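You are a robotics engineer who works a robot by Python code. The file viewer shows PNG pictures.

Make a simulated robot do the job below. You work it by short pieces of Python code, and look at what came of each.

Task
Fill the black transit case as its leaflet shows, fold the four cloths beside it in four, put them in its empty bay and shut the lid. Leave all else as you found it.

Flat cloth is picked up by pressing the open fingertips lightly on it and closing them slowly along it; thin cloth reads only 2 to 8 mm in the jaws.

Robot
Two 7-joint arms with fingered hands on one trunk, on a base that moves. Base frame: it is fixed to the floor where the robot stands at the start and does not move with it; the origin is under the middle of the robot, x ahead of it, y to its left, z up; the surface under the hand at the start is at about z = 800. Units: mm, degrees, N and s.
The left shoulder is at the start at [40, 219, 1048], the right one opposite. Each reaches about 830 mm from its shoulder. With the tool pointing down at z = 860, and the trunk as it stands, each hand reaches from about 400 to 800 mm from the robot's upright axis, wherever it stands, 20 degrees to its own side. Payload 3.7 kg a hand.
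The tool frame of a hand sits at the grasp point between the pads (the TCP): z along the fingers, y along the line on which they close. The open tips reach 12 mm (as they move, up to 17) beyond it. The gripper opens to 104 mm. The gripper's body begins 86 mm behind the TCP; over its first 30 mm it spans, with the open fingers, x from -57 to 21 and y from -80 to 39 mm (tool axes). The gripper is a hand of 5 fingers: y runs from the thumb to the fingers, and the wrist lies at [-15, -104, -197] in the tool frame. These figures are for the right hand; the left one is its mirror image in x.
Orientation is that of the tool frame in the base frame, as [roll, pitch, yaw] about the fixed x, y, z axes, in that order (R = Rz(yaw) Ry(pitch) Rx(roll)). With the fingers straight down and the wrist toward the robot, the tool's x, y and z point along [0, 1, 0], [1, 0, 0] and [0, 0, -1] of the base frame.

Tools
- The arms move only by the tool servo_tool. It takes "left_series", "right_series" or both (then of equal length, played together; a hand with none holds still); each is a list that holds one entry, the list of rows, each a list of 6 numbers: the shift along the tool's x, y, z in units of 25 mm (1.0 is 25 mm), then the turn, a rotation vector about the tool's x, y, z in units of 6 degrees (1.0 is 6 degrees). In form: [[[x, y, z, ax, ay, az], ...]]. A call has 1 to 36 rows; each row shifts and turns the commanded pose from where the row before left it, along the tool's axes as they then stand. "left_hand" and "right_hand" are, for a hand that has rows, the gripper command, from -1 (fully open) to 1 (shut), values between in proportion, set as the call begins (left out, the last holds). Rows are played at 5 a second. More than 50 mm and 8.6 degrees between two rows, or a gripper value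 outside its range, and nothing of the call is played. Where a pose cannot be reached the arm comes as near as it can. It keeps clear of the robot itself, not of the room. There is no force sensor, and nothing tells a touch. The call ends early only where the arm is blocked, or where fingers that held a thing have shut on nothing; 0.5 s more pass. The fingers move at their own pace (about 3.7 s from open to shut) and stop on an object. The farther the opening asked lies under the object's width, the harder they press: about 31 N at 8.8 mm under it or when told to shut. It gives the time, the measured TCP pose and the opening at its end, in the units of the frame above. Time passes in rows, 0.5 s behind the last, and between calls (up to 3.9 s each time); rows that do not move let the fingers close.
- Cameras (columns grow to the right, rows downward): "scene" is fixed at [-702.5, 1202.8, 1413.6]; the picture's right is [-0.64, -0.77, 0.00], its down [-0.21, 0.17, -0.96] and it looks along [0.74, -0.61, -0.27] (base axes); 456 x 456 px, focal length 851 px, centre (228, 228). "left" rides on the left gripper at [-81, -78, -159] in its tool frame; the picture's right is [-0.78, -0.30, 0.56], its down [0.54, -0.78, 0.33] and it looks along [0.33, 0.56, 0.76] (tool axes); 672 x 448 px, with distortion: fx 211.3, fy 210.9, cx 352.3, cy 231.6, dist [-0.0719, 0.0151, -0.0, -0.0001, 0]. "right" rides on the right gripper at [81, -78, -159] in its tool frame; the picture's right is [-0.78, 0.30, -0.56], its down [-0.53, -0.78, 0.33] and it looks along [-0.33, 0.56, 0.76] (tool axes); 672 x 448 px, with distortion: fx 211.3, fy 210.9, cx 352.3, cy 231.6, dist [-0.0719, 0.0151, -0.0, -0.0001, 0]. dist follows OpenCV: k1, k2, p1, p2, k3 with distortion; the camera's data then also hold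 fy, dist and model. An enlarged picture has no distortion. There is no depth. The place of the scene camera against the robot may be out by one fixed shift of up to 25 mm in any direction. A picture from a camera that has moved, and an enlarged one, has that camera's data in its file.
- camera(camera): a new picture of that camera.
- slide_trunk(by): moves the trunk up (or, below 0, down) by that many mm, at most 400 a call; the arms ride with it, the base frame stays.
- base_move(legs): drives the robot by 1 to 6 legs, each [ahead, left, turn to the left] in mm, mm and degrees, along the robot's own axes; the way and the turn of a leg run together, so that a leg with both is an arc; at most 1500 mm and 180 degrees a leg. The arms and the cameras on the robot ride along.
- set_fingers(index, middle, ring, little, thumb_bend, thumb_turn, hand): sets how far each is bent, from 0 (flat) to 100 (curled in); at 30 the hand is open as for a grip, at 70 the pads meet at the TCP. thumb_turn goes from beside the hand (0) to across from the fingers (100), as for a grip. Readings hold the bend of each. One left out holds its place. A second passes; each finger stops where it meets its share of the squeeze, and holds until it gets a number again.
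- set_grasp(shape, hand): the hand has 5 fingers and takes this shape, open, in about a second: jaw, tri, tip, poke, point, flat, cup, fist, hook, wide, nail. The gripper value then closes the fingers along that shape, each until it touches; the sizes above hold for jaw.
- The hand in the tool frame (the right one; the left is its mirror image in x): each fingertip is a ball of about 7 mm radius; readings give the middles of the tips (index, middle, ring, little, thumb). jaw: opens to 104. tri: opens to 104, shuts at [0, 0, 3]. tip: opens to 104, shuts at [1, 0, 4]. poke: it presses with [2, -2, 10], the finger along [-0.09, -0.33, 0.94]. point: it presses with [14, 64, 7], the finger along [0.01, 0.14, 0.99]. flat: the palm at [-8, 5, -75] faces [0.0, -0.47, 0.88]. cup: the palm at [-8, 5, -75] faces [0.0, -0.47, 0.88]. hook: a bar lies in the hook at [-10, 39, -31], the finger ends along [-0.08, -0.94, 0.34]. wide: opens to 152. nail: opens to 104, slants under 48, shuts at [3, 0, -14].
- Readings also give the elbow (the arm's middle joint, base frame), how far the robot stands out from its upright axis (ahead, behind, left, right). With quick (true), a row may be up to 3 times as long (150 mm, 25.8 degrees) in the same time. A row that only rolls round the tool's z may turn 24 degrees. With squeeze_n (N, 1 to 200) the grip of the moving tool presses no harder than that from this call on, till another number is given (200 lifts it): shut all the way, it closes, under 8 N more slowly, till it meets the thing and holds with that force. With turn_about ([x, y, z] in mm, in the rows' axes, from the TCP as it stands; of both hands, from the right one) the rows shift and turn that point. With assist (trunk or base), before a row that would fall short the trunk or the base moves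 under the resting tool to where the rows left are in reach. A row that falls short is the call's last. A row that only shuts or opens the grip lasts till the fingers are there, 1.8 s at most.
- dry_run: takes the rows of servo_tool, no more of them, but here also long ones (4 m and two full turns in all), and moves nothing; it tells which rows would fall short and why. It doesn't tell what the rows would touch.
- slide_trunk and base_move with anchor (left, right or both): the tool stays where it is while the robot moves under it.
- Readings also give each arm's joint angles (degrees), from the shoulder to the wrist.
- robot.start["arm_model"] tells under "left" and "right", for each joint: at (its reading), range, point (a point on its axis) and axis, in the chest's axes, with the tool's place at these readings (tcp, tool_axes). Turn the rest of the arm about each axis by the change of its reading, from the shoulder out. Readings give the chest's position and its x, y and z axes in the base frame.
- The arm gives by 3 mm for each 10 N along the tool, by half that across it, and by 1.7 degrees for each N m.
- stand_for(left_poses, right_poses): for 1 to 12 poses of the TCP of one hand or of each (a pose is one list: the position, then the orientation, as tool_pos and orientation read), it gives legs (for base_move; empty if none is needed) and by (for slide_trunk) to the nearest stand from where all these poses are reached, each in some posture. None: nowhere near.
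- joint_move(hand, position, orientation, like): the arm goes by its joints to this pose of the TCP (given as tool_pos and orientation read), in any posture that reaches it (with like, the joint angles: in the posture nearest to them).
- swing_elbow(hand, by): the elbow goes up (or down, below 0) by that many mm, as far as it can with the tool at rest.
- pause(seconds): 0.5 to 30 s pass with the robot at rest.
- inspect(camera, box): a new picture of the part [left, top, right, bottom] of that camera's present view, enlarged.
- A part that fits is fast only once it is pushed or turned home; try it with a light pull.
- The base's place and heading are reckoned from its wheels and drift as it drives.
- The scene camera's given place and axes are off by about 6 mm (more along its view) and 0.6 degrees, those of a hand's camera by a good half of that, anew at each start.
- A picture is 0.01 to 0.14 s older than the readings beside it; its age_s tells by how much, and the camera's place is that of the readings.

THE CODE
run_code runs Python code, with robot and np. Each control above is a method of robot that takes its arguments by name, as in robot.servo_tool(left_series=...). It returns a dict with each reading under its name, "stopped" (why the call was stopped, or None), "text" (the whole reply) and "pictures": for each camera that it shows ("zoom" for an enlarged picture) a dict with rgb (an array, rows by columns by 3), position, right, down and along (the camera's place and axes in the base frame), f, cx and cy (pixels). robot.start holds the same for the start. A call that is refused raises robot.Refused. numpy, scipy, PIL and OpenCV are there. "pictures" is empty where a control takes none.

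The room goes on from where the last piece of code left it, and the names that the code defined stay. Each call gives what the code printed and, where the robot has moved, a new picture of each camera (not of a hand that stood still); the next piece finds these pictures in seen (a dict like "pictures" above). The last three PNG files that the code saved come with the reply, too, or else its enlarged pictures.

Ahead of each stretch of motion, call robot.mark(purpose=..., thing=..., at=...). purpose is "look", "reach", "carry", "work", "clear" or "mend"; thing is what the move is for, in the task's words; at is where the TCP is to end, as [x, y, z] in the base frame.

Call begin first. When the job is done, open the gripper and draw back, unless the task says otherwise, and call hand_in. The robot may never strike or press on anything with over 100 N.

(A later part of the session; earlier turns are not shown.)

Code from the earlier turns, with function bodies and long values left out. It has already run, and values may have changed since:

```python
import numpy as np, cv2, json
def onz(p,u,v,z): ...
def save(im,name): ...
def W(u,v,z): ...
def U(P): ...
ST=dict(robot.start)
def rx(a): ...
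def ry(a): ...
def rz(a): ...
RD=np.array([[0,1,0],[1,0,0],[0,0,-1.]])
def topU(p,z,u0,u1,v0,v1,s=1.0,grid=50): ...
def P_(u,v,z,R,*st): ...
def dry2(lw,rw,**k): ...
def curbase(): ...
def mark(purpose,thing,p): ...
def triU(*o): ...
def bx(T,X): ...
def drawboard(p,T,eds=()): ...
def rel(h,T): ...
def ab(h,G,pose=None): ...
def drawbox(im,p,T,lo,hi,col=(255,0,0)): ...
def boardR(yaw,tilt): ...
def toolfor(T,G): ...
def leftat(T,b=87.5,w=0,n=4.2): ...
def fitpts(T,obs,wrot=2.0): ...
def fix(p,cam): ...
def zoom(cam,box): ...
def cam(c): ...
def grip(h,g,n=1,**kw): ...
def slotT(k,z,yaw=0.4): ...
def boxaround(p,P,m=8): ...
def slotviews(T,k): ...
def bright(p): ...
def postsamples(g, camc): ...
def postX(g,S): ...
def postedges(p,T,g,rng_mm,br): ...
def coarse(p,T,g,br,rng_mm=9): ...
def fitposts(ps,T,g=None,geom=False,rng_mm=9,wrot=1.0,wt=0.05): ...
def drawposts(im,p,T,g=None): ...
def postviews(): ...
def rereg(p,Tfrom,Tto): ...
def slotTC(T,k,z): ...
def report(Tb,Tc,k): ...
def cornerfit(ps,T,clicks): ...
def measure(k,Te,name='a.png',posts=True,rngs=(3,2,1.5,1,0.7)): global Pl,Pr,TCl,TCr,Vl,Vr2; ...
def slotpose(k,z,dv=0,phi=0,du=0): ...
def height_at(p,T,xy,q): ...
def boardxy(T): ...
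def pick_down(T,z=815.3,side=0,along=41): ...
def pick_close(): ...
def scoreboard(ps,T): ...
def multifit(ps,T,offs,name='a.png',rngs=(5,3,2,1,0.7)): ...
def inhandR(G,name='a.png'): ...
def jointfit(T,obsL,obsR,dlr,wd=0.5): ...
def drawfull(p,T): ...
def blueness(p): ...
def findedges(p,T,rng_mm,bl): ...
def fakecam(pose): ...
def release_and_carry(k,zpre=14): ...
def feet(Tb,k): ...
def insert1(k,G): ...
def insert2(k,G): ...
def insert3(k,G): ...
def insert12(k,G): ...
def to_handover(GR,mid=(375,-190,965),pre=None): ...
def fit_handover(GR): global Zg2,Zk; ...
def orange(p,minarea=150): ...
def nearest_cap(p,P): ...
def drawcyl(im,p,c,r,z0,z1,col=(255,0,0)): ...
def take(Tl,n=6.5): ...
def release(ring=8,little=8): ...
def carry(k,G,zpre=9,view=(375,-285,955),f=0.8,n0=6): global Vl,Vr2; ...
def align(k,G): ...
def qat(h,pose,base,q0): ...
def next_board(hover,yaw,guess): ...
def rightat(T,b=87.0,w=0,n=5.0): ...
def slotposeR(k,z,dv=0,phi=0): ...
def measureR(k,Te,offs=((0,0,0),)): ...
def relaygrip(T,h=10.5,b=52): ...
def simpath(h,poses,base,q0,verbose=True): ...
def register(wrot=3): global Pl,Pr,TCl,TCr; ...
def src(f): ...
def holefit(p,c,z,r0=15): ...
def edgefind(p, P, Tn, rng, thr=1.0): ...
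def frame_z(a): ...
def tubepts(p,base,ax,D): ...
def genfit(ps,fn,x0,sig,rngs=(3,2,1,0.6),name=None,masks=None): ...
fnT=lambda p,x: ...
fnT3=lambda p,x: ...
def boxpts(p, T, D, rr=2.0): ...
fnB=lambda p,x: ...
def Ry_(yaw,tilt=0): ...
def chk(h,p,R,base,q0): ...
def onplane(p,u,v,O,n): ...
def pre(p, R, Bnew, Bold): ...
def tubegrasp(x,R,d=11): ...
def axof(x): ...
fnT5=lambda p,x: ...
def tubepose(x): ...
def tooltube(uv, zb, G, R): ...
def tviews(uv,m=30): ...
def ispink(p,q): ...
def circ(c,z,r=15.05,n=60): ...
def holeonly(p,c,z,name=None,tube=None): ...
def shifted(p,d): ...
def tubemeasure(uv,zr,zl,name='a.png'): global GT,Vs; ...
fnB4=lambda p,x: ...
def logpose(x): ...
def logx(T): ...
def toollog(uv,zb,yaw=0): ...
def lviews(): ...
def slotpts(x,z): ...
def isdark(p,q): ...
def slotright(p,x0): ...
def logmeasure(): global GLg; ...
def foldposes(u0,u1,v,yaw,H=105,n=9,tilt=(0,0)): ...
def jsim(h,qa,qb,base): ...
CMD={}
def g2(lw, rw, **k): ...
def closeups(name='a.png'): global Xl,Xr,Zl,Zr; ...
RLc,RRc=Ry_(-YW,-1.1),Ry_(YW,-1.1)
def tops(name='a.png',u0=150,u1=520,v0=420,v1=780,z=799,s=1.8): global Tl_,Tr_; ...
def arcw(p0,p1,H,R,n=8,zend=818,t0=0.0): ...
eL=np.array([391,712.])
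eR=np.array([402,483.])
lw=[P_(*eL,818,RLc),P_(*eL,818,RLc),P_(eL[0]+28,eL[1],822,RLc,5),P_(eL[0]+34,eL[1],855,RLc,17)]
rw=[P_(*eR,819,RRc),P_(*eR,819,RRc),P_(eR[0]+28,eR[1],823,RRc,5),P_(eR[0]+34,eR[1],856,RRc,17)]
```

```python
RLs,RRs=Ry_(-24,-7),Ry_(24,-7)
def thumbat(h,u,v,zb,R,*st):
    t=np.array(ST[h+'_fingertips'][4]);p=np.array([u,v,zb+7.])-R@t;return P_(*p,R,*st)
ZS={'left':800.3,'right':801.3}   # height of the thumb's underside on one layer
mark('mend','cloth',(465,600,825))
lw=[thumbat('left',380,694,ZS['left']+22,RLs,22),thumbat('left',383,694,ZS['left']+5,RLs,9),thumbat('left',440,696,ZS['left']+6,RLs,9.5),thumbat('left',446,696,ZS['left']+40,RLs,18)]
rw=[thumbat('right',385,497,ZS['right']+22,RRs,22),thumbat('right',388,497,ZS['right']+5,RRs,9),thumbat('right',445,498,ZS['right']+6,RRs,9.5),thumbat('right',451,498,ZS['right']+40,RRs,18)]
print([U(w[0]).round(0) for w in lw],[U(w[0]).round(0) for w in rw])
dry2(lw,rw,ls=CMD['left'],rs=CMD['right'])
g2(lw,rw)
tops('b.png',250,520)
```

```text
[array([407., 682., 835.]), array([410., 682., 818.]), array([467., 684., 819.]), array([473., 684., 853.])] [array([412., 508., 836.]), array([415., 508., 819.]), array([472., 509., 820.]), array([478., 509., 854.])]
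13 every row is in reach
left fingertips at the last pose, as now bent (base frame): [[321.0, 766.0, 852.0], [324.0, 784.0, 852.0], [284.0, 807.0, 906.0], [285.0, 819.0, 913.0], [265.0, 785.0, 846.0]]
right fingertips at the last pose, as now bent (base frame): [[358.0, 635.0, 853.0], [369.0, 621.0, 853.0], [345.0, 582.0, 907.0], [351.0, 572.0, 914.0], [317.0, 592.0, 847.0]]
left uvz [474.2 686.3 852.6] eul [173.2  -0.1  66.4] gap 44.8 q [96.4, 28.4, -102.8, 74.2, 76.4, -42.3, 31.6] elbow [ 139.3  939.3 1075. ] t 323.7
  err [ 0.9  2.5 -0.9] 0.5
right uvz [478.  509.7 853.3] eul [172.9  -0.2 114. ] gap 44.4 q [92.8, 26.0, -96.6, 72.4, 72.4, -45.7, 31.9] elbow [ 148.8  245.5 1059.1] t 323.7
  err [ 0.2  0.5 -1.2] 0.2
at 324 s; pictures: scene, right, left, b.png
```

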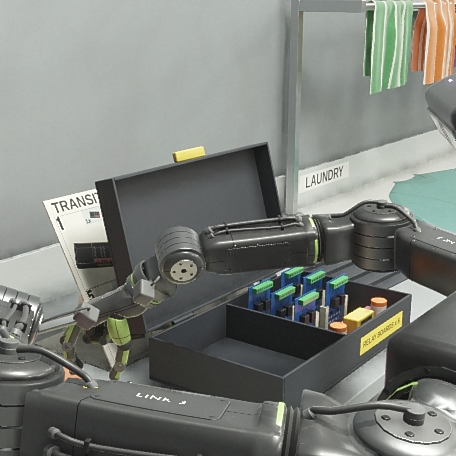

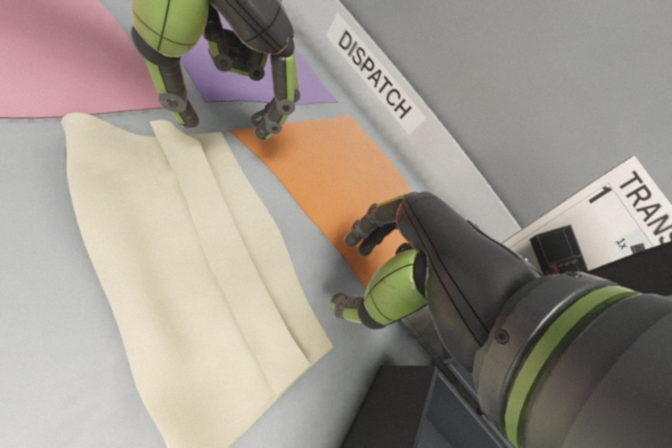

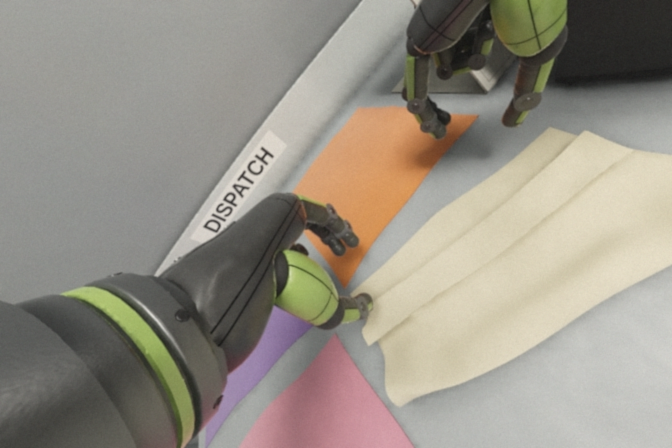

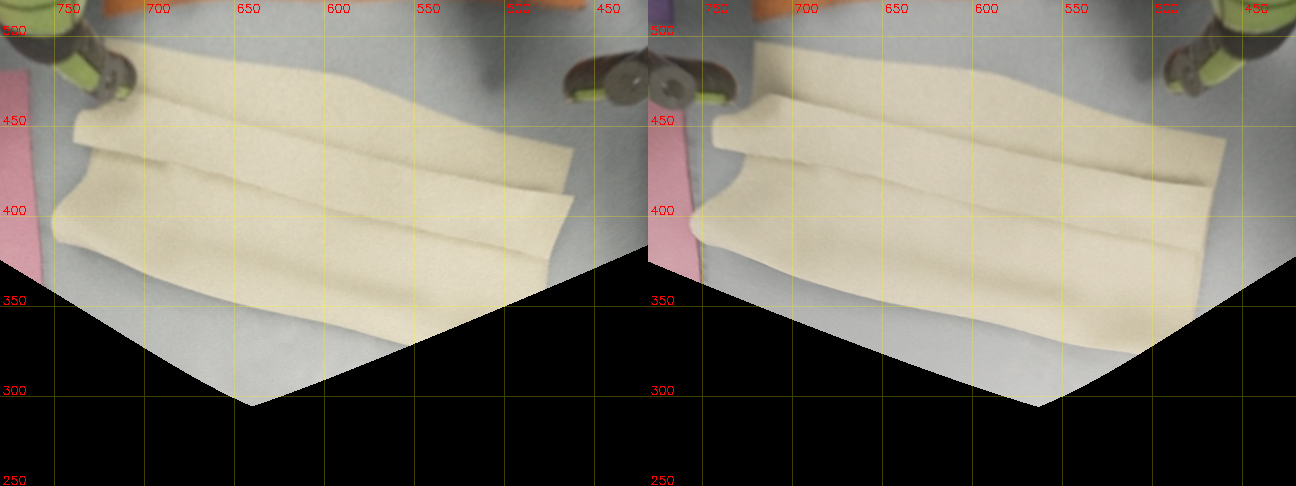

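```python
cl,cr=cam('left'),cam('right')
Z1=zoom('left',[340,300,470,420]);Z2=zoom('right',[40,90,250,200]);Z3=zoom('right',[130,320,350,447])
save(np.hstack([Z1['rgb'],Z2['rgb'],Z3['rgb']]),'a.png')
save(np.hstack([topU(cl,806,270,520,420,780,1.8),topU(cr,806,270,520,420,780,1.8)]),'b.png')
print(triU((cl,397,405),(cr,64,116)),triU((cl,586,131),(cr,307,363)),triU((cl,550,128),(cr,332,347)),triU((cl,368,346),(cr,151,122)))
```

```text
(array([386.9, 745.4, 806.4]), [0.2, 0.2]) (array([407.8, 475.4, 813.7]), [2.4, 2.4]) (array([440.9, 457.8, 794.4]), [2.7, 2.7]) (array([438. , 737.2, 804.7]), [0.6, 0.6])
at 324 s; pictures: b.png
```

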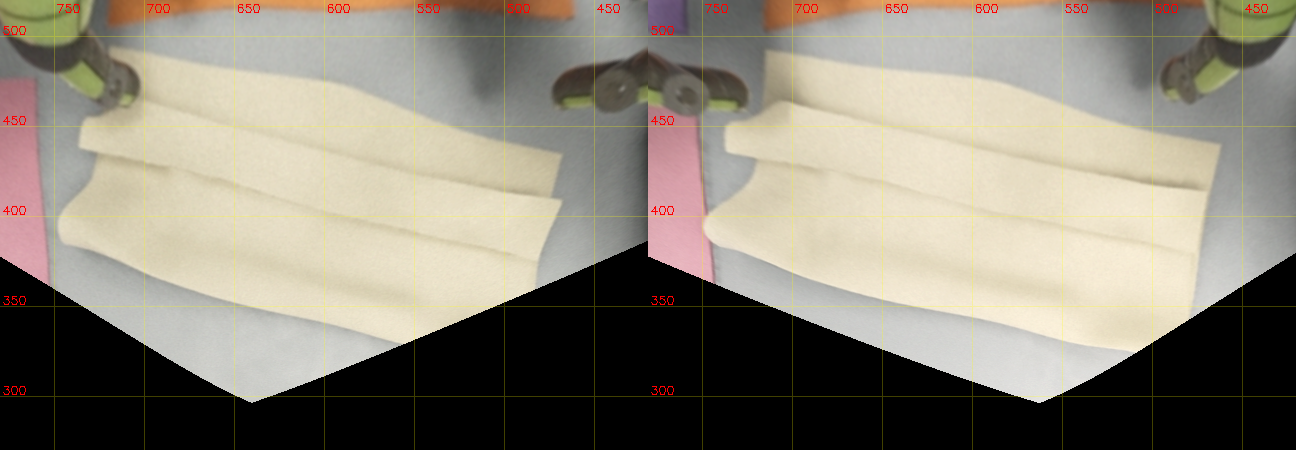

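```python
RLs,RRs=Ry_(-29,-6),Ry_(1,-6)
pL=np.array([385.6,719.]);pR=np.array([335.6,501.])
mark('mend','cloth',(385.6,719,809))
lw=[P_(pL[0]+6,pL[1]-2,838,RLs,30),P_(*pL,820,RLs,18),P_(*pL,809,RLs,5.5)]
rw=[P_(pR[0]+8,pR[1],838,RRs,45),P_(*pR,820,RRs,19),P_(*pR,809.5,RRs,5.5)]
CMD={}
g2(lw,rw,lg=0.3,rg=0.3,squeeze_n=16)
print(ST['left_fingertips'],ST['right_fingertips'])
closeups()
```

```text
left uvz [384.7 718.9 811.9] eul [173.9   0.2  61. ] gap 37.1 q [95.0, 43.3, -106.0, 97.4, 66.3, -39.5, 38.5] elbow [  94.8 1009.2 1063. ] t 325.8
  err [-0.9 -0.1  2.9] 0.2
right uvz [335.1 500.9 813.1] eul [174.    0.1  91.2] gap 37.1 q [93.1, 33.7, -102.9, 111.4, 44.3, -72.7, 88.0] elbow [ 130.   206.8 1056.9] t 325.8
  err [-0.5 -0.1  3.6] 0.2
[[-9.2, 24.8, 3.7], [8.5, 24.9, 3.4], [25.1, -7.5, -54.1], [36.9, -7.4, -62.5], [0.4, -26.1, 3.5]] [[9.3, 25.3, 4.1], [-8.9, 25.1, 3.4], [-25.7, -7.0, -55.3], [-35.6, -8.0, -62.3], [0.2, -25.8, 3.0]]
at 326 s; pictures: scene, right, left, a.png
```

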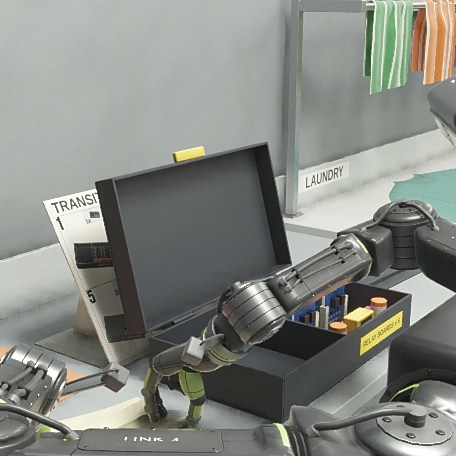

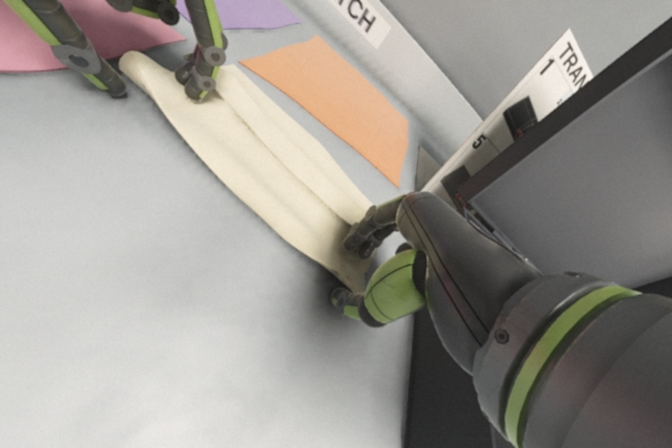

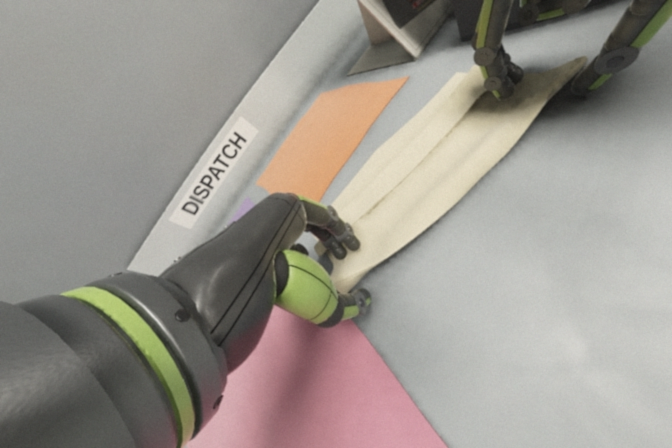

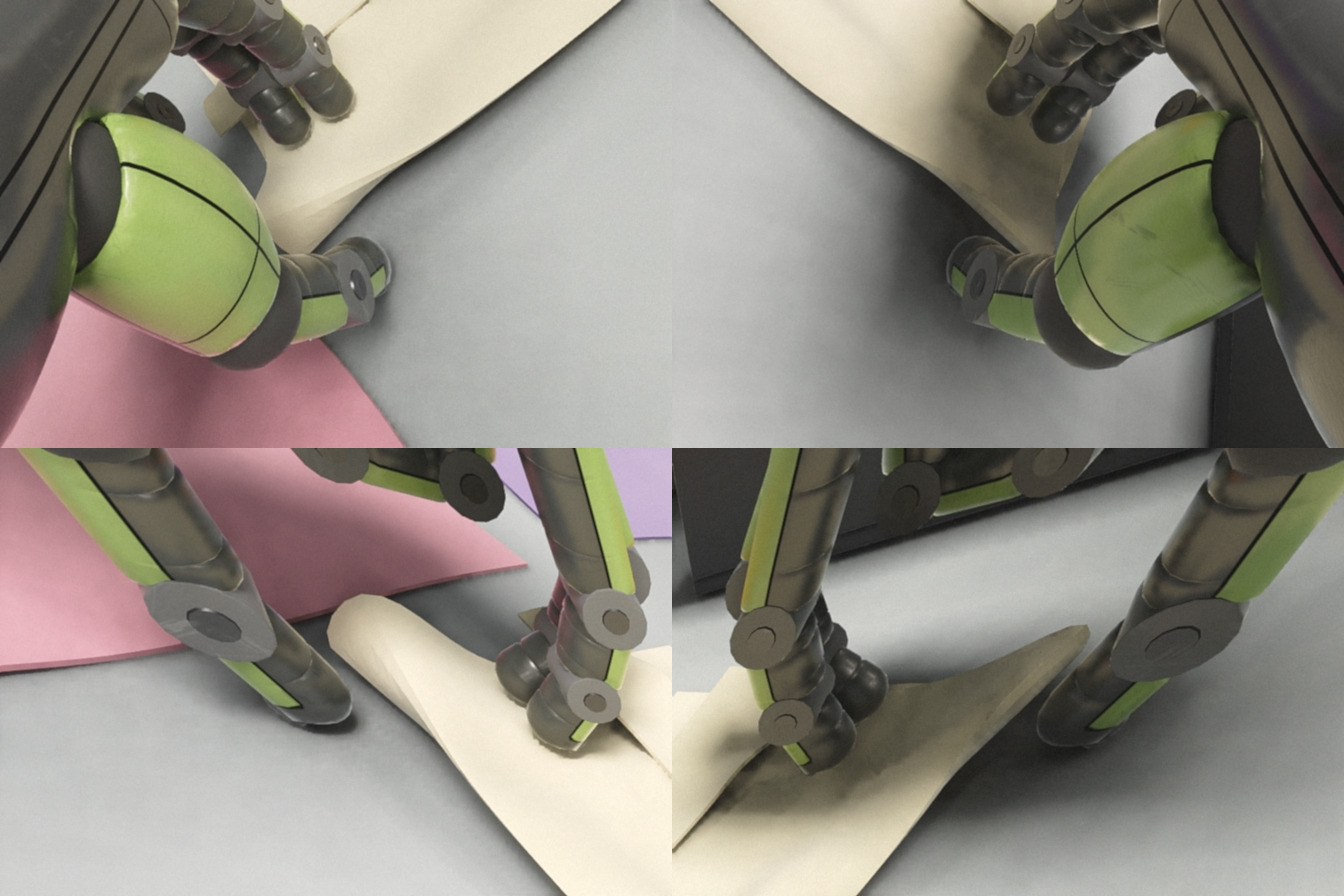

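```python
g2([P_(*pL,811,RLs)],[P_(*pR,812,RRs)],lg=1,rg=1,hold=7,squeeze_n=16)
print(ST['left_finger_gap'],ST['left_fingertips'],ST['right_finger_gap'],ST['right_fingertips'])
closeups()
```

```text
left uvz [385.4 718.  811.8] eul [173.9   0.2  60.9] gap 0.0 q [95.0, 43.4, -105.9, 97.6, 66.1, -39.5, 38.7] elbow [  94.8 1009.2 1063. ] t 328.0
  err [-0.2 -1.   0.8] 0.2
right uvz [335.8 501.  813.2] eul [173.9   0.2  91.2] gap 0.0 q [93.2, 33.6, -102.8, 111.4, 44.2, -72.9, 88.0] elbow [ 130.2  207.6 1058. ] t 328.0
  err [ 0.2 -0.   1.2] 0.3
0.0 [[-8.8, 4.8, 4.4], [10.9, 4.9, 4.9], [24.8, -6.5, -57.9], [36.6, -8.6, -63.8], [1.1, -8.8, 4.5]] 0.0 [[9.8, 1.2, 4.2], [-8.5, 0.1, 4.1], [-24.6, -6.6, -57.9], [-36.8, -7.4, -64.2], [0.3, -10.2, 4.0]]
at 329 s; pictures: scene, right, left, a.png
```

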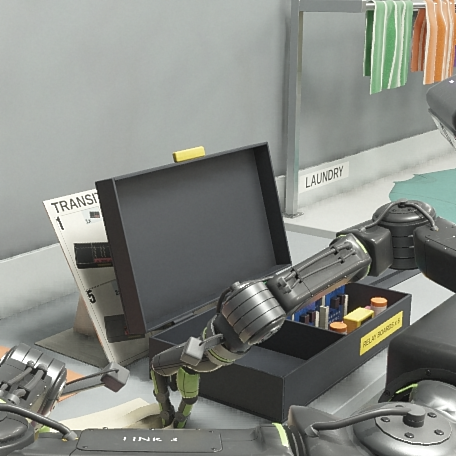

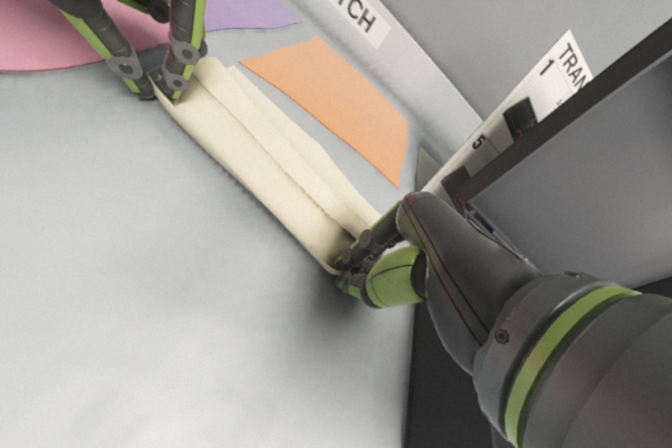

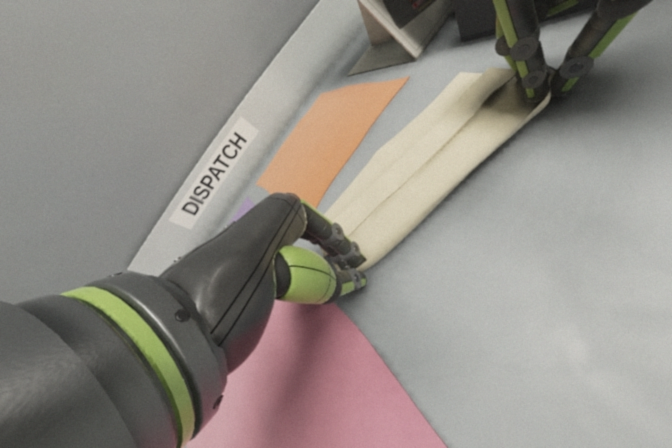

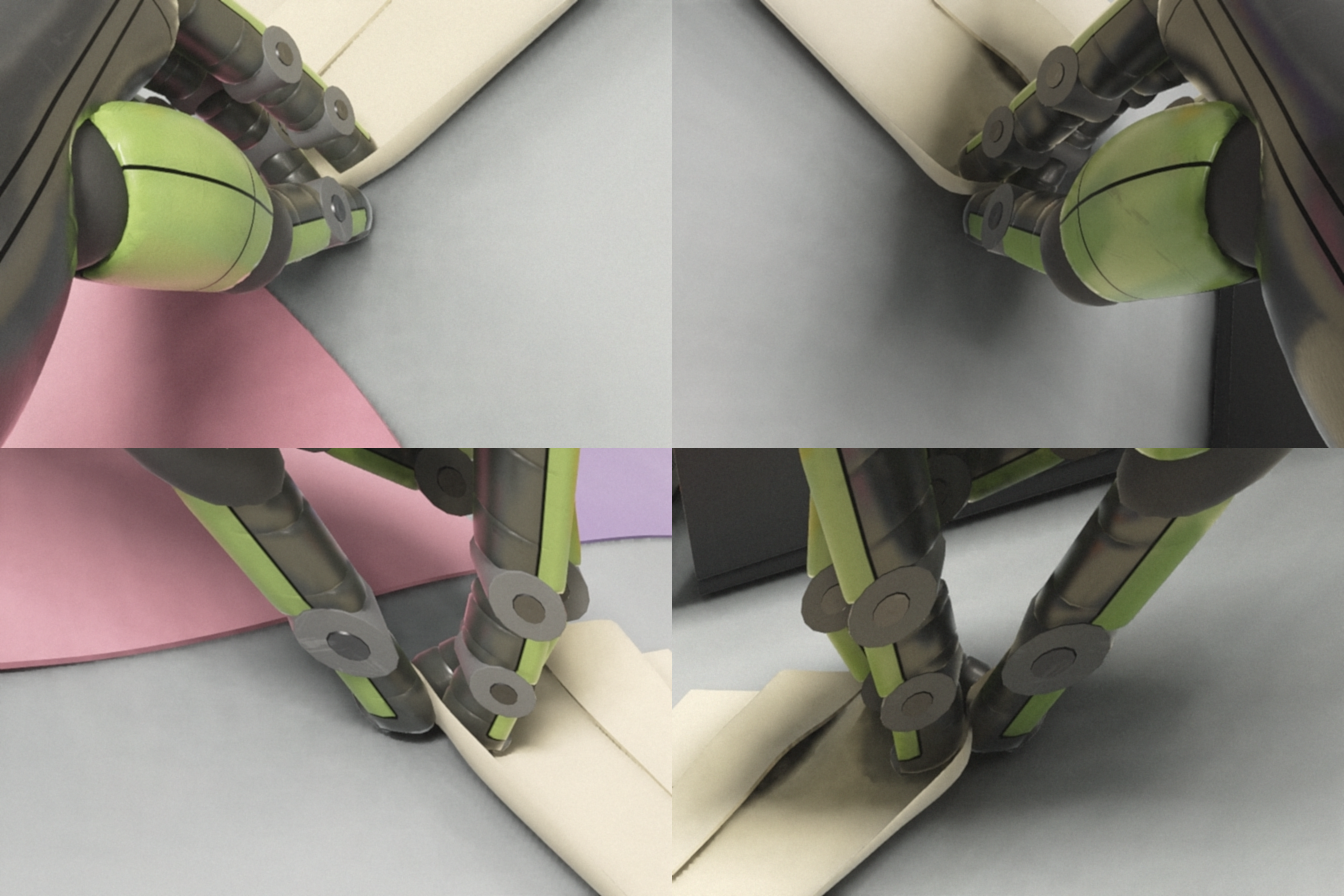

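```python
RLc,RRc=Ry_(-15,-4),Ry_(15,-4)
lw=[P_(pL[0]+2,pL[1]-0.5,824,RLs,7),P_(415,712,900,Ry_(-20,-5),22),P_(425,711,968,RLc,22)]
rw=[P_(pR[0]+2,pR[1]-0.5,825,RRs,7),P_(395,491,901,Ry_(10,-5),25),P_(425,489,969,RRc,22)]
g2(lw,rw,hold=2)
print(ST['left_finger_gap'],ST['left_fingertips'],ST['right_finger_gap'],ST['right_fingertips'])
```

```text
left uvz [424.6 711.1 968.6] eul [176.    0.3  75. ] gap 0.0 q [110.3, 34.4, -99.9, 85.6, 80.9, -60.0, 41.4] elbow [ 109.4  968.3 1139. ] t 331.3
  err [-0.4  0.1  0.6] 0.3
right uvz [425.3 488.9 969.6] eul [176.    0.1 105. ] gap 0.0 q [105.8, 31.2, -92.9, 84.8, 75.7, -65.1, 43.8] elbow [ 126.   220.1 1123.1] t 331.3
  err [ 0.3 -0.1  0.6] 0.1
0.0 [[-8.6, 6.5, 4.8], [6.2, 4.1, 5.4], [24.5, -5.1, -66.0], [37.4, -4.1, -69.9], [-0.6, -8.9, 4.6]] 0.0 [[9.0, 0.0, 3.1], [-7.6, 1.3, 4.6], [-24.7, -5.3, -66.0], [-37.3, -5.0, -70.4], [0.3, -10.2, 4.0]]
at 331 s; pictures: scene, right, left
```

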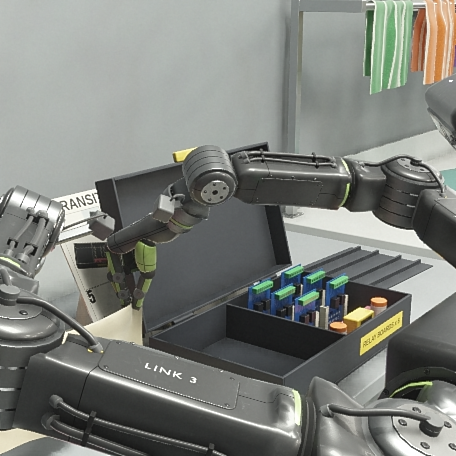

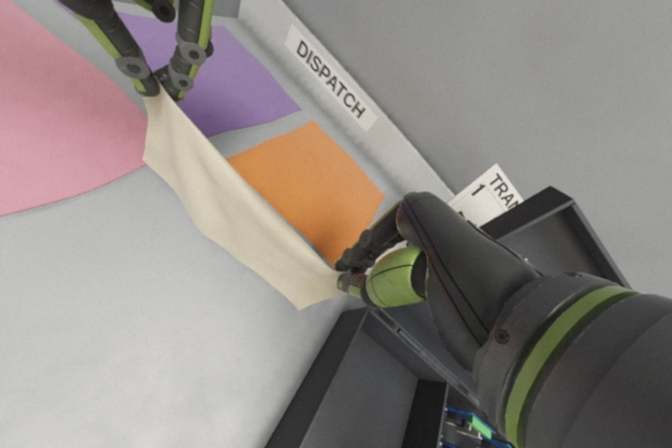

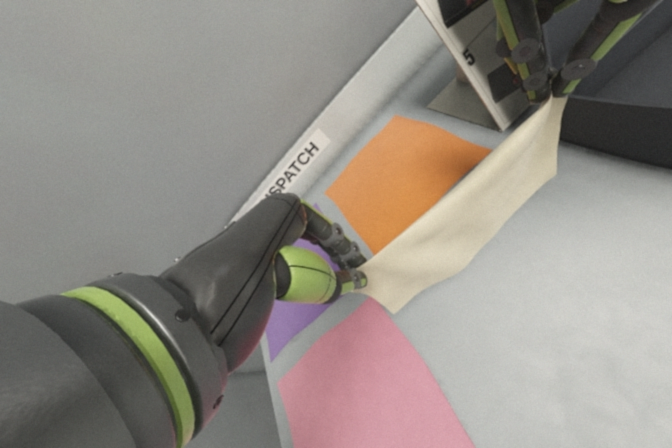

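```python
cl,cr=cam('left'),cam('right')
print(triU((cl,393,313),(cr,143,160)),triU((cl,556,176),(cr,298,309)))
Z1=zoom('left',[345,85,585,325]);Z2=zoom('right',[125,75,365,320]);Z3=zoom('scene',[50,250,200,400])
save(np.hstack([Z1['rgb'],Z2['rgb']]),'a.png');save(Z3['rgb'],'b.png')
```

```text
(array([419. , 744.8, 830.9]), [1.5, 1.5]) (array([412.2, 472.4, 825.8]), [3.2, 3.2])
at 334 s; pictures: a.png, b.png
```

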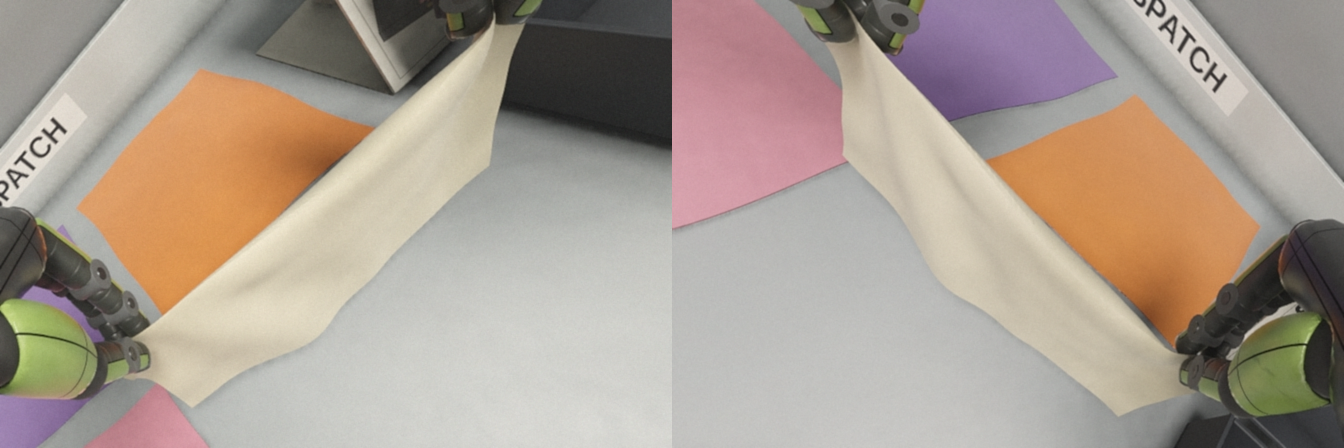

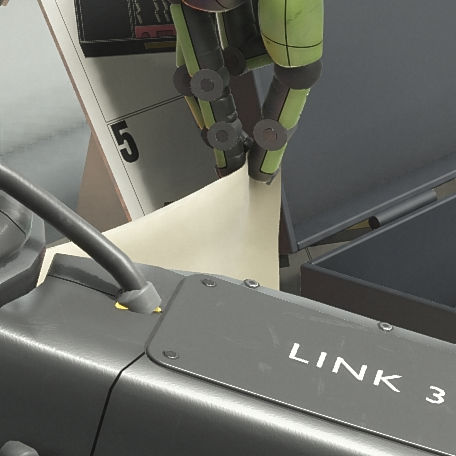

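```python
lw=[P_(405,704,938,RLc,24),P_(310,703,838,RLc,24),P_(282,703,820,RLc,18)]
rw=[P_(405,482,939,RRc,24),P_(310,481,839,RRc,24),P_(282,481,821,RRc,18)]
g2(lw,rw)
tops('b.png',230,500)
```

```text
left uvz [281.2 702.4 819.8] eul [175.9   0.3  74.7] gap 0.0 q [98.6, 46.2, -108.2, 123.6, 47.2, -61.0, 76.8] elbow [  83.3 1021.3 1078.3] t 336.2
  err [-0.8 -0.6 -0.2] 0.4
right uvz [282.  479.8 821.5] eul [176.  -0. 105.] gap 0.0 q [93.5, 45.2, -101.7, 123.3, 46.9, -65.8, 75.4] elbow [  92.4  154.9 1059. ] t 336.2
  err [-0.  -1.2  0.5] 0.0
at 336 s; pictures: scene, right, left, b.png
```

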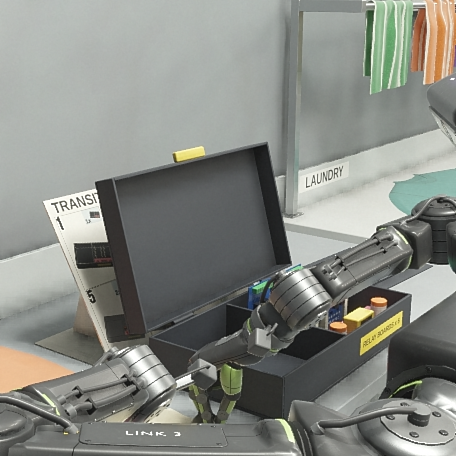

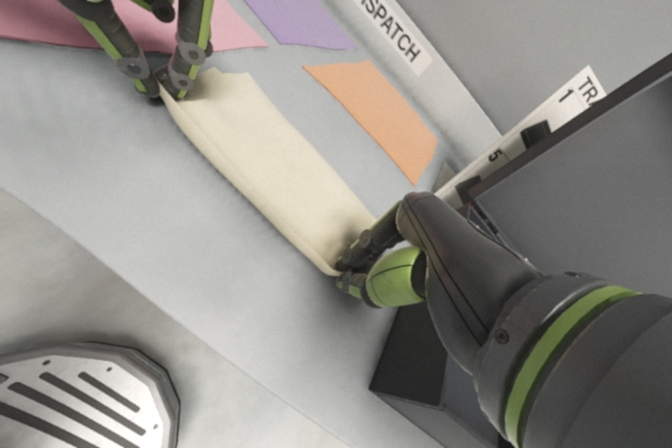

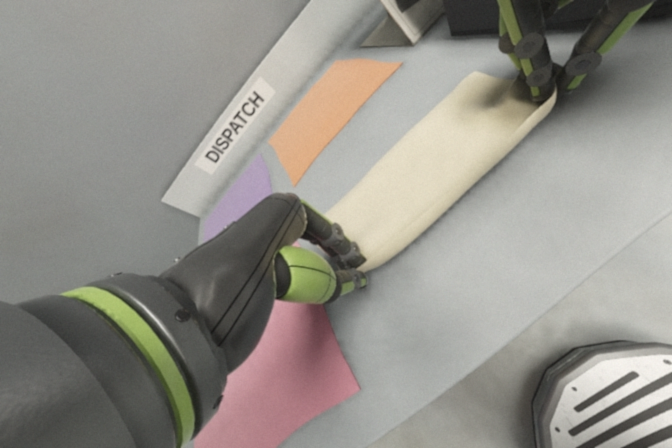

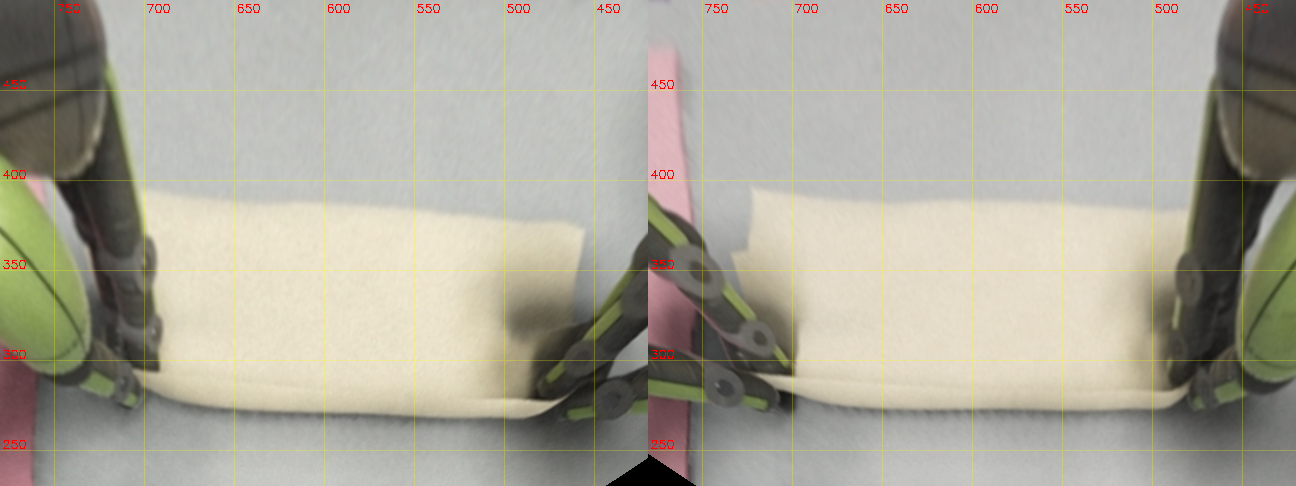

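```python
Z1=zoom('right',[175,50,285,125]);Z2=zoom('left',[430,55,540,130]);Z3=zoom('right',[270,130,400,260])
save(np.vstack([np.hstack([Z1['rgb'],Z2['rgb']]),np.hstack([Z3['rgb'],zoom('left',[320,130,450,240])['rgb']])]),'a.png')
```

```text
at 336 s; pictures: a.png
```

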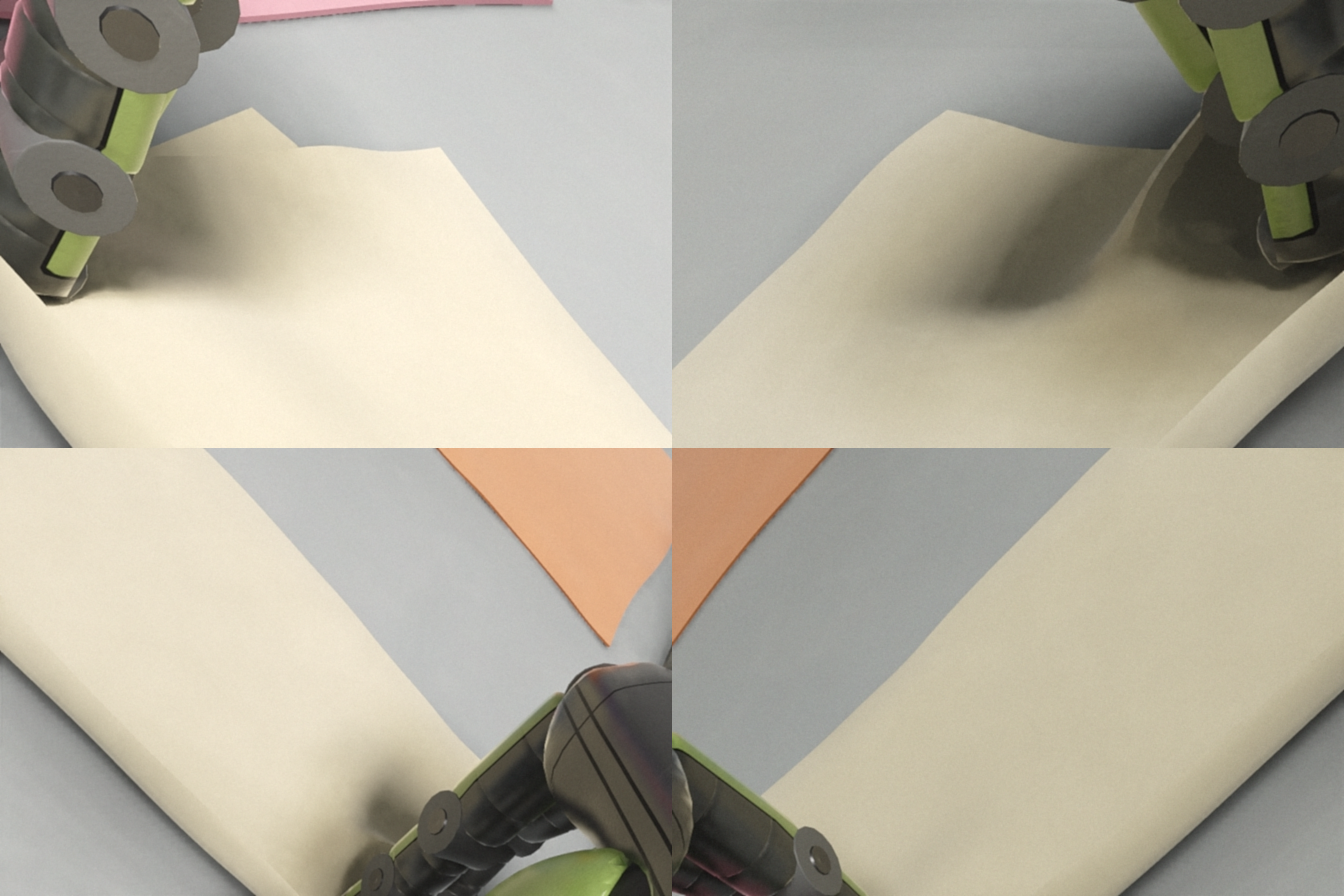

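```python
def both(path,vL,vR,RL_,RR_,dz=1):
    return [P_(u,vL,z,RL_,s) for u,z,s in path],[P_(u,vR,z+dz,RR_,s) for u,z,s in path]
lw,rw=both([(330,880,40),(420,950,40),(455,958,30),(455,958,30),(450,944,15),(400,931,18),(350,908,20),(310,868,22),(280,821,22)],704,482,RLc,RRc)
g2(lw,rw)
tops('b.png',230,500)
Z1=zoom('right',[175,40,305,125]);Z2=zoom('left',[410,45,540,130]);save(np.hstack([Z1['rgb'],Z2['rgb']]),'a.png')
```

```text
left uvz [278.5 703.3 820.4] eul [176.    0.   74.7] gap 0.0 q [100.0, 46.1, -109.5, 124.2, 47.5, -60.9, 77.5] elbow [  83.3 1020.2 1082.1] t 340.8
  err [-1.5 -0.7 -0.6] 0.3
right uvz [279.7 480.8 822.6] eul [176.  -0. 105.] gap 0.0 q [94.8, 45.0, -103.0, 123.8, 47.1, -65.5, 76.3] elbow [  92.5  156.3 1064.1] t 340.8
  err [-0.3 -1.2  0.6] 0.0
at 341 s; pictures: scene, b.png, a.png
```

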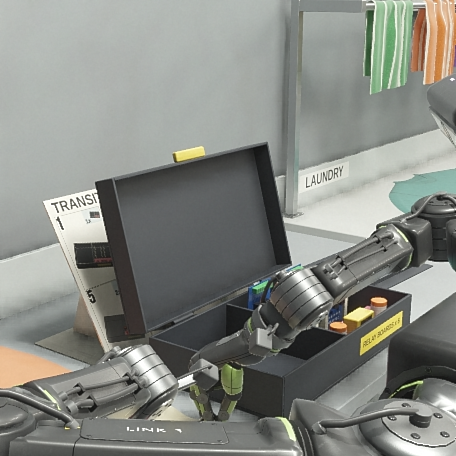

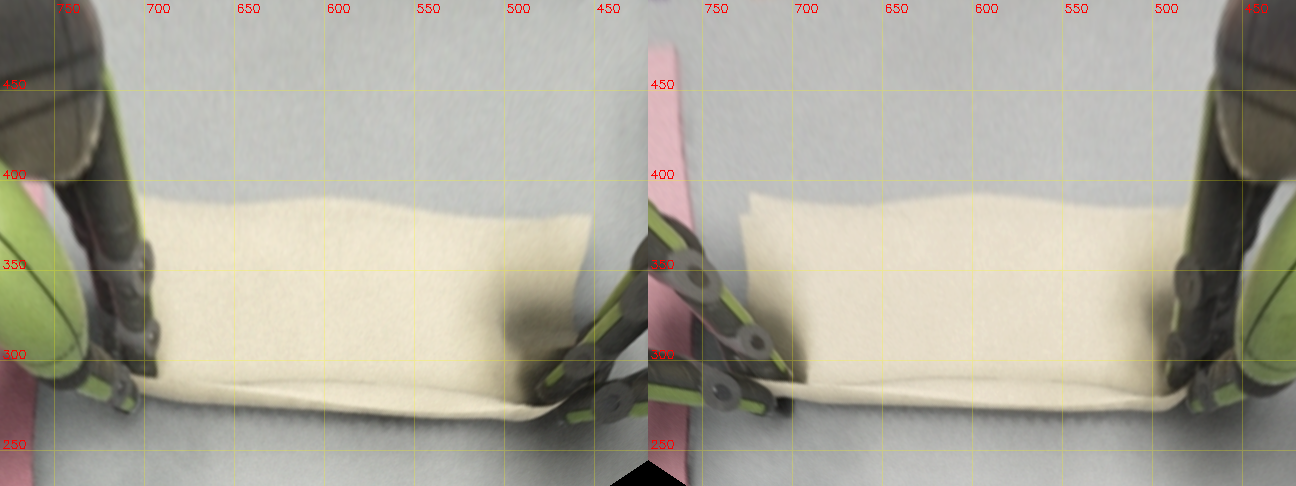

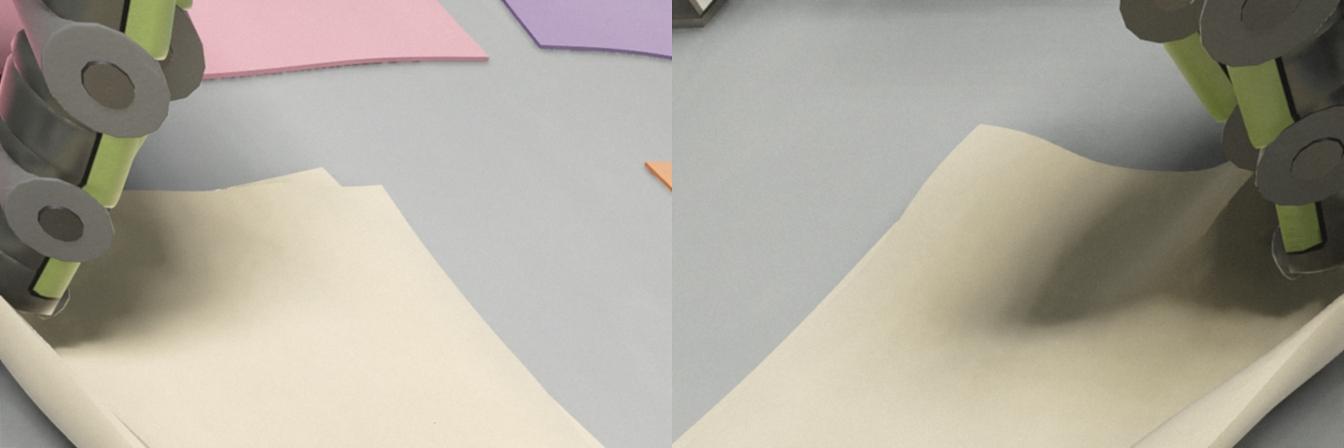

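```python
mark('clear','cloth',(300,600,880))
lw=[P_(280,704,821,RLc),P_(280,704,821,RLc),P_(277,704,830,RLc,3),P_(290,730,880,RLc,26)]
rw=[P_(280,482,822,RRc),P_(280,482,822,RRc),P_(277,482,831,RRc,3),P_(295,505,880,Ry_(28,-2),26)]
g2(lw,rw,lg=0.15,rg=0.15)
tops('b.png',230,500)
```

```text
left uvz [289.  729.7 879.8] eul [176.   -0.1  74.8] gap 43.1 q [108.6, 50.9, -107.3, 123.0, 60.5, -60.8, 67.1] elbow [  56.9 1039.2 1111. ] t 344.5
  err [-1.  -0.3 -0.2] 0.2
right uvz [294.7 504.4 879.8] eul [178.    0.  118.3] gap 45.4 q [102.4, 42.9, -99.6, 116.4, 66.7, -58.9, 54.4] elbow [  95.9  165.7 1097. ] t 344.5
  err [-0.3 -0.6 -0.2] 0.3
at 345 s; pictures: scene, right, left, b.png
```

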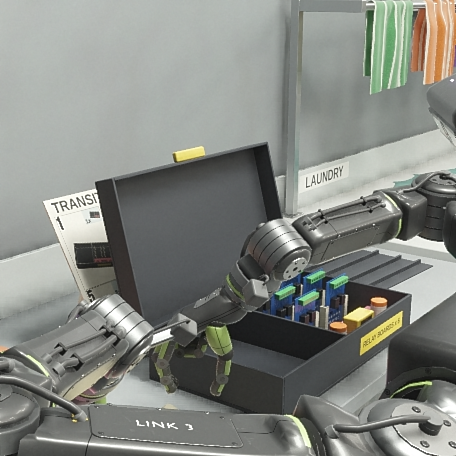

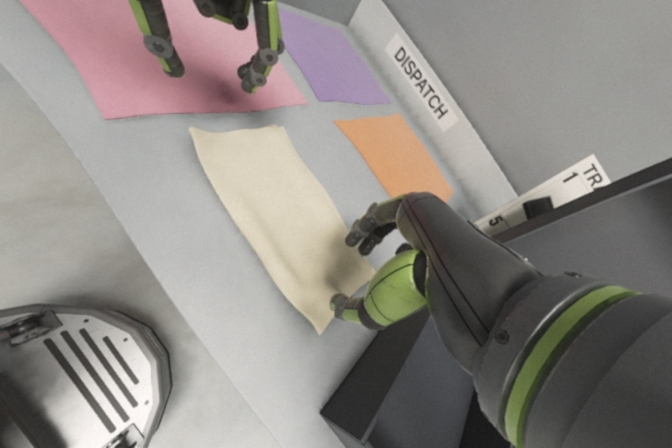

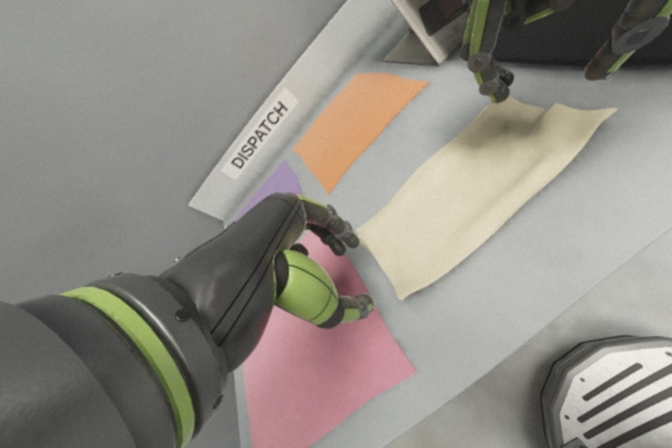

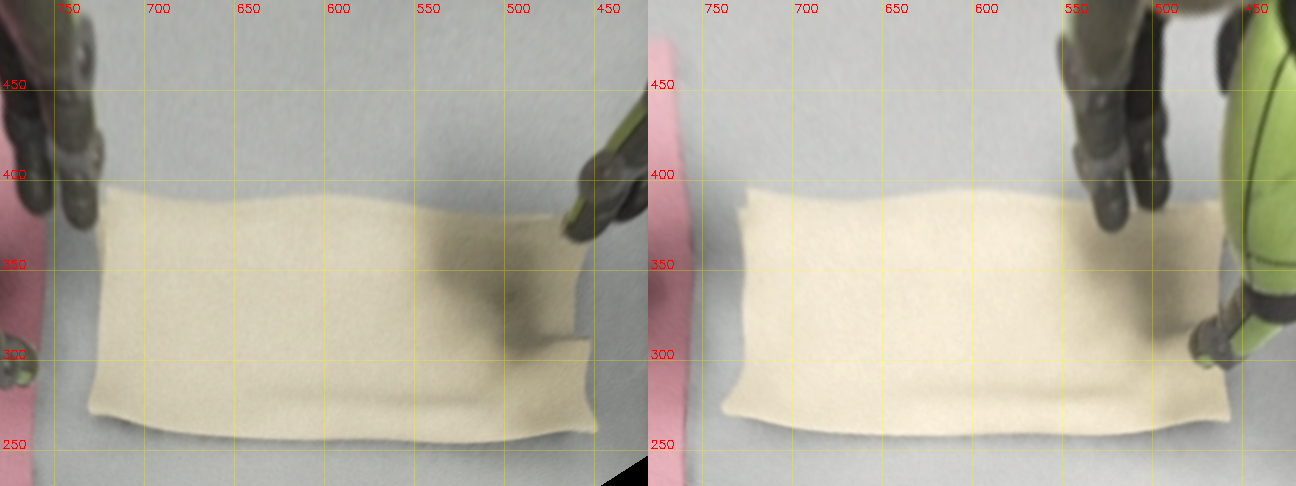

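```python
b=curbase();ql=ST['left_joint angles'];qr=ST['right_joint angles']
def RN(roll=0,tilt=-1.2,yaw=90): return rz(-yaw)@RD@ry(roll)@rx(tilt)     # left, near
def RF(roll=0,tilt=-1.2,yaw=90): return rz(yaw)@RD@ry(roll)@rx(tilt)      # right, far
print(RN(5)[:,2],RF(5)[:,2])
for base,v in [(b,595),((-185,330,0,1047),245),((-150,330,0,1047),245),((-150,330,0,1047),390),((-150,300,0,1047),245),((-150,300,0,1047),390)]:
    for z in (815,1030):
        print(np.round(base[:2]),v,z,chk('left',(285,v,z),RN(5),base,ql),chk('right',(385,v,z),RF(),base,qr))
for roll in (0,5,10):
    lw=[P_(277,640,860,RN(roll)),P_(277,595,840,RN(roll)),P_(277,595,815,RN(roll))];rw=[P_(375,560,860,RF()),P_(375,595,840,RF()),P_(375,595,815,RF())]
    dry2(lw,rw,step=100,astep=25)
```

```text
[ 0.1 -0.  -1. ] [-0.1  0.  -1. ]
[-185.  585.] 595 815 (np.float64(43.0), array([  93.,   32., -101.,   95.,  109.,  -45.,  -37.])) (np.float64(37.0), array([ 84.,  14., -85.,  55., 114., -65., -56.]))
[-185.  585.] 595 1030 (np.float64(40.0), array([109.,  29., -85.,  86., 122., -70., -32.])) (np.float64(29.0), array([104.,   7., -79.,  41., 120., -86., -51.]))
[-185  330] 245 815 (np.float64(39.0), array([  93.,   16., -101.,   87.,  106.,  -43.,  -28.])) (np.float64(44.0), array([ 84.,  26., -86.,  61., 117., -69., -62.]))
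[-185  330] 245 1030 (np.float64(37.0), array([108.,  14., -84.,  77., 117., -67., -27.])) (np.float64(26.0), array([104.,  20., -80.,  48., 123., -89., -55.]))
[-150  330] 245 815 (np.float64(40.0), array([  96.,   18., -104.,   96.,  101.,  -39.,  -19.])) (np.float64(45.0), array([ 84.,  32., -88.,  74., 117., -64., -56.]))
[-150  330] 245 1030 (np.float64(40.0), array([110.,  17., -84.,  86., 116., -65., -20.])) (np.float64(30.0), array([104.,  27., -80.,  63., 124., -85., -48.]))
[-150  330] 390 815 (np.float64(38.0), array([  95.,   43., -103.,  106.,  109.,  -44.,  -37.])) (np.float64(35.0), array([ 85.,  12., -88.,  63., 111., -60., -46.]))
[-150  330] 390 1030 (np.float64(38.0), array([111.,  40., -86.,  97., 124., -70., -32.])) (np.float64(29.0), array([104.,   6., -79.,  51., 119., -80., -41.]))
[-150  300] 245 815 (np.float64(40.0), array([  96.,   23., -104.,   99.,  102.,  -40.,  -22.])) (np.float64(46.0), array([ 85.,  28., -88.,  73., 115., -63., -53.]))
[-150  300] 245 1030 (np.float64(44.0), array([110.,  22., -84.,  90., 118., -65., -22.])) (np.float64(31.0), array([104.,  23., -80.,  62., 123., -84., -46.]))
[-150  300] 390 815 (np.float64(37.0), array([  94.,   47., -103.,  107.,  111.,  -46.,  -42.])) (np.float64(30.0), array([ 85.,   7., -88.,  59., 110., -60., -45.]))
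[-150  300] 390 1030 (np.float64(36.0), array([111.,  44., -86.,  98., 126., -72., -35.])) (np.float64(24.0), array([105.,   1., -78.,  46., 118., -80., -41.]))
5 every row is in reach
left fingertips at the last pose, as now bent (base frame): [[123.0, 614.0, 812.0], [141.0, 617.0, 812.0], [147.0, 658.0, 870.0], [158.0, 662.0, 877.0], [117.0, 674.0, 811.0]]
right fingertips at the last pose, as now bent (base frame): [[204.0, 694.0, 812.0], [222.0, 698.0, 812.0], [246.0, 666.0, 870.0], [257.0, 668.0, 877.0], [227.0, 639.0, 812.0]]
5 every row is in reach
left fingertips at the last pose, as now bent (base frame): [[124.0, 614.0, 811.0], [141.0, 617.0, 813.0], [142.0, 657.0, 872.0], [152.0, 661.0, 880.0], [118.0, 674.0, 811.0]]
right fingertips at the last pose, as now bent (base frame): [[204.0, 694.0, 812.0], [222.0, 698.0, 812.0], [246.0, 666.0, 870.0], [257.0, 668.0, 877.0], [227.0, 639.0, 812.0]]
6 every row is in reach
left fingertips at the last pose, as now bent (base frame): [[124.0, 614.0, 810.0], [141.0, 617.0, 814.0], [137.0, 656.0, 874.0], [146.0, 660.0, 882.0], [118.0, 674.0, 811.0]]
right fingertips at the last pose, as now bent (base frame): [[204.0, 694.0, 812.0], [222.0, 698.0, 812.0], [246.0, 666.0, 870.0], [257.0, 668.0, 877.0], [227.0, 639.0, 812.0]]
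at 345 s; pictures: scene
```

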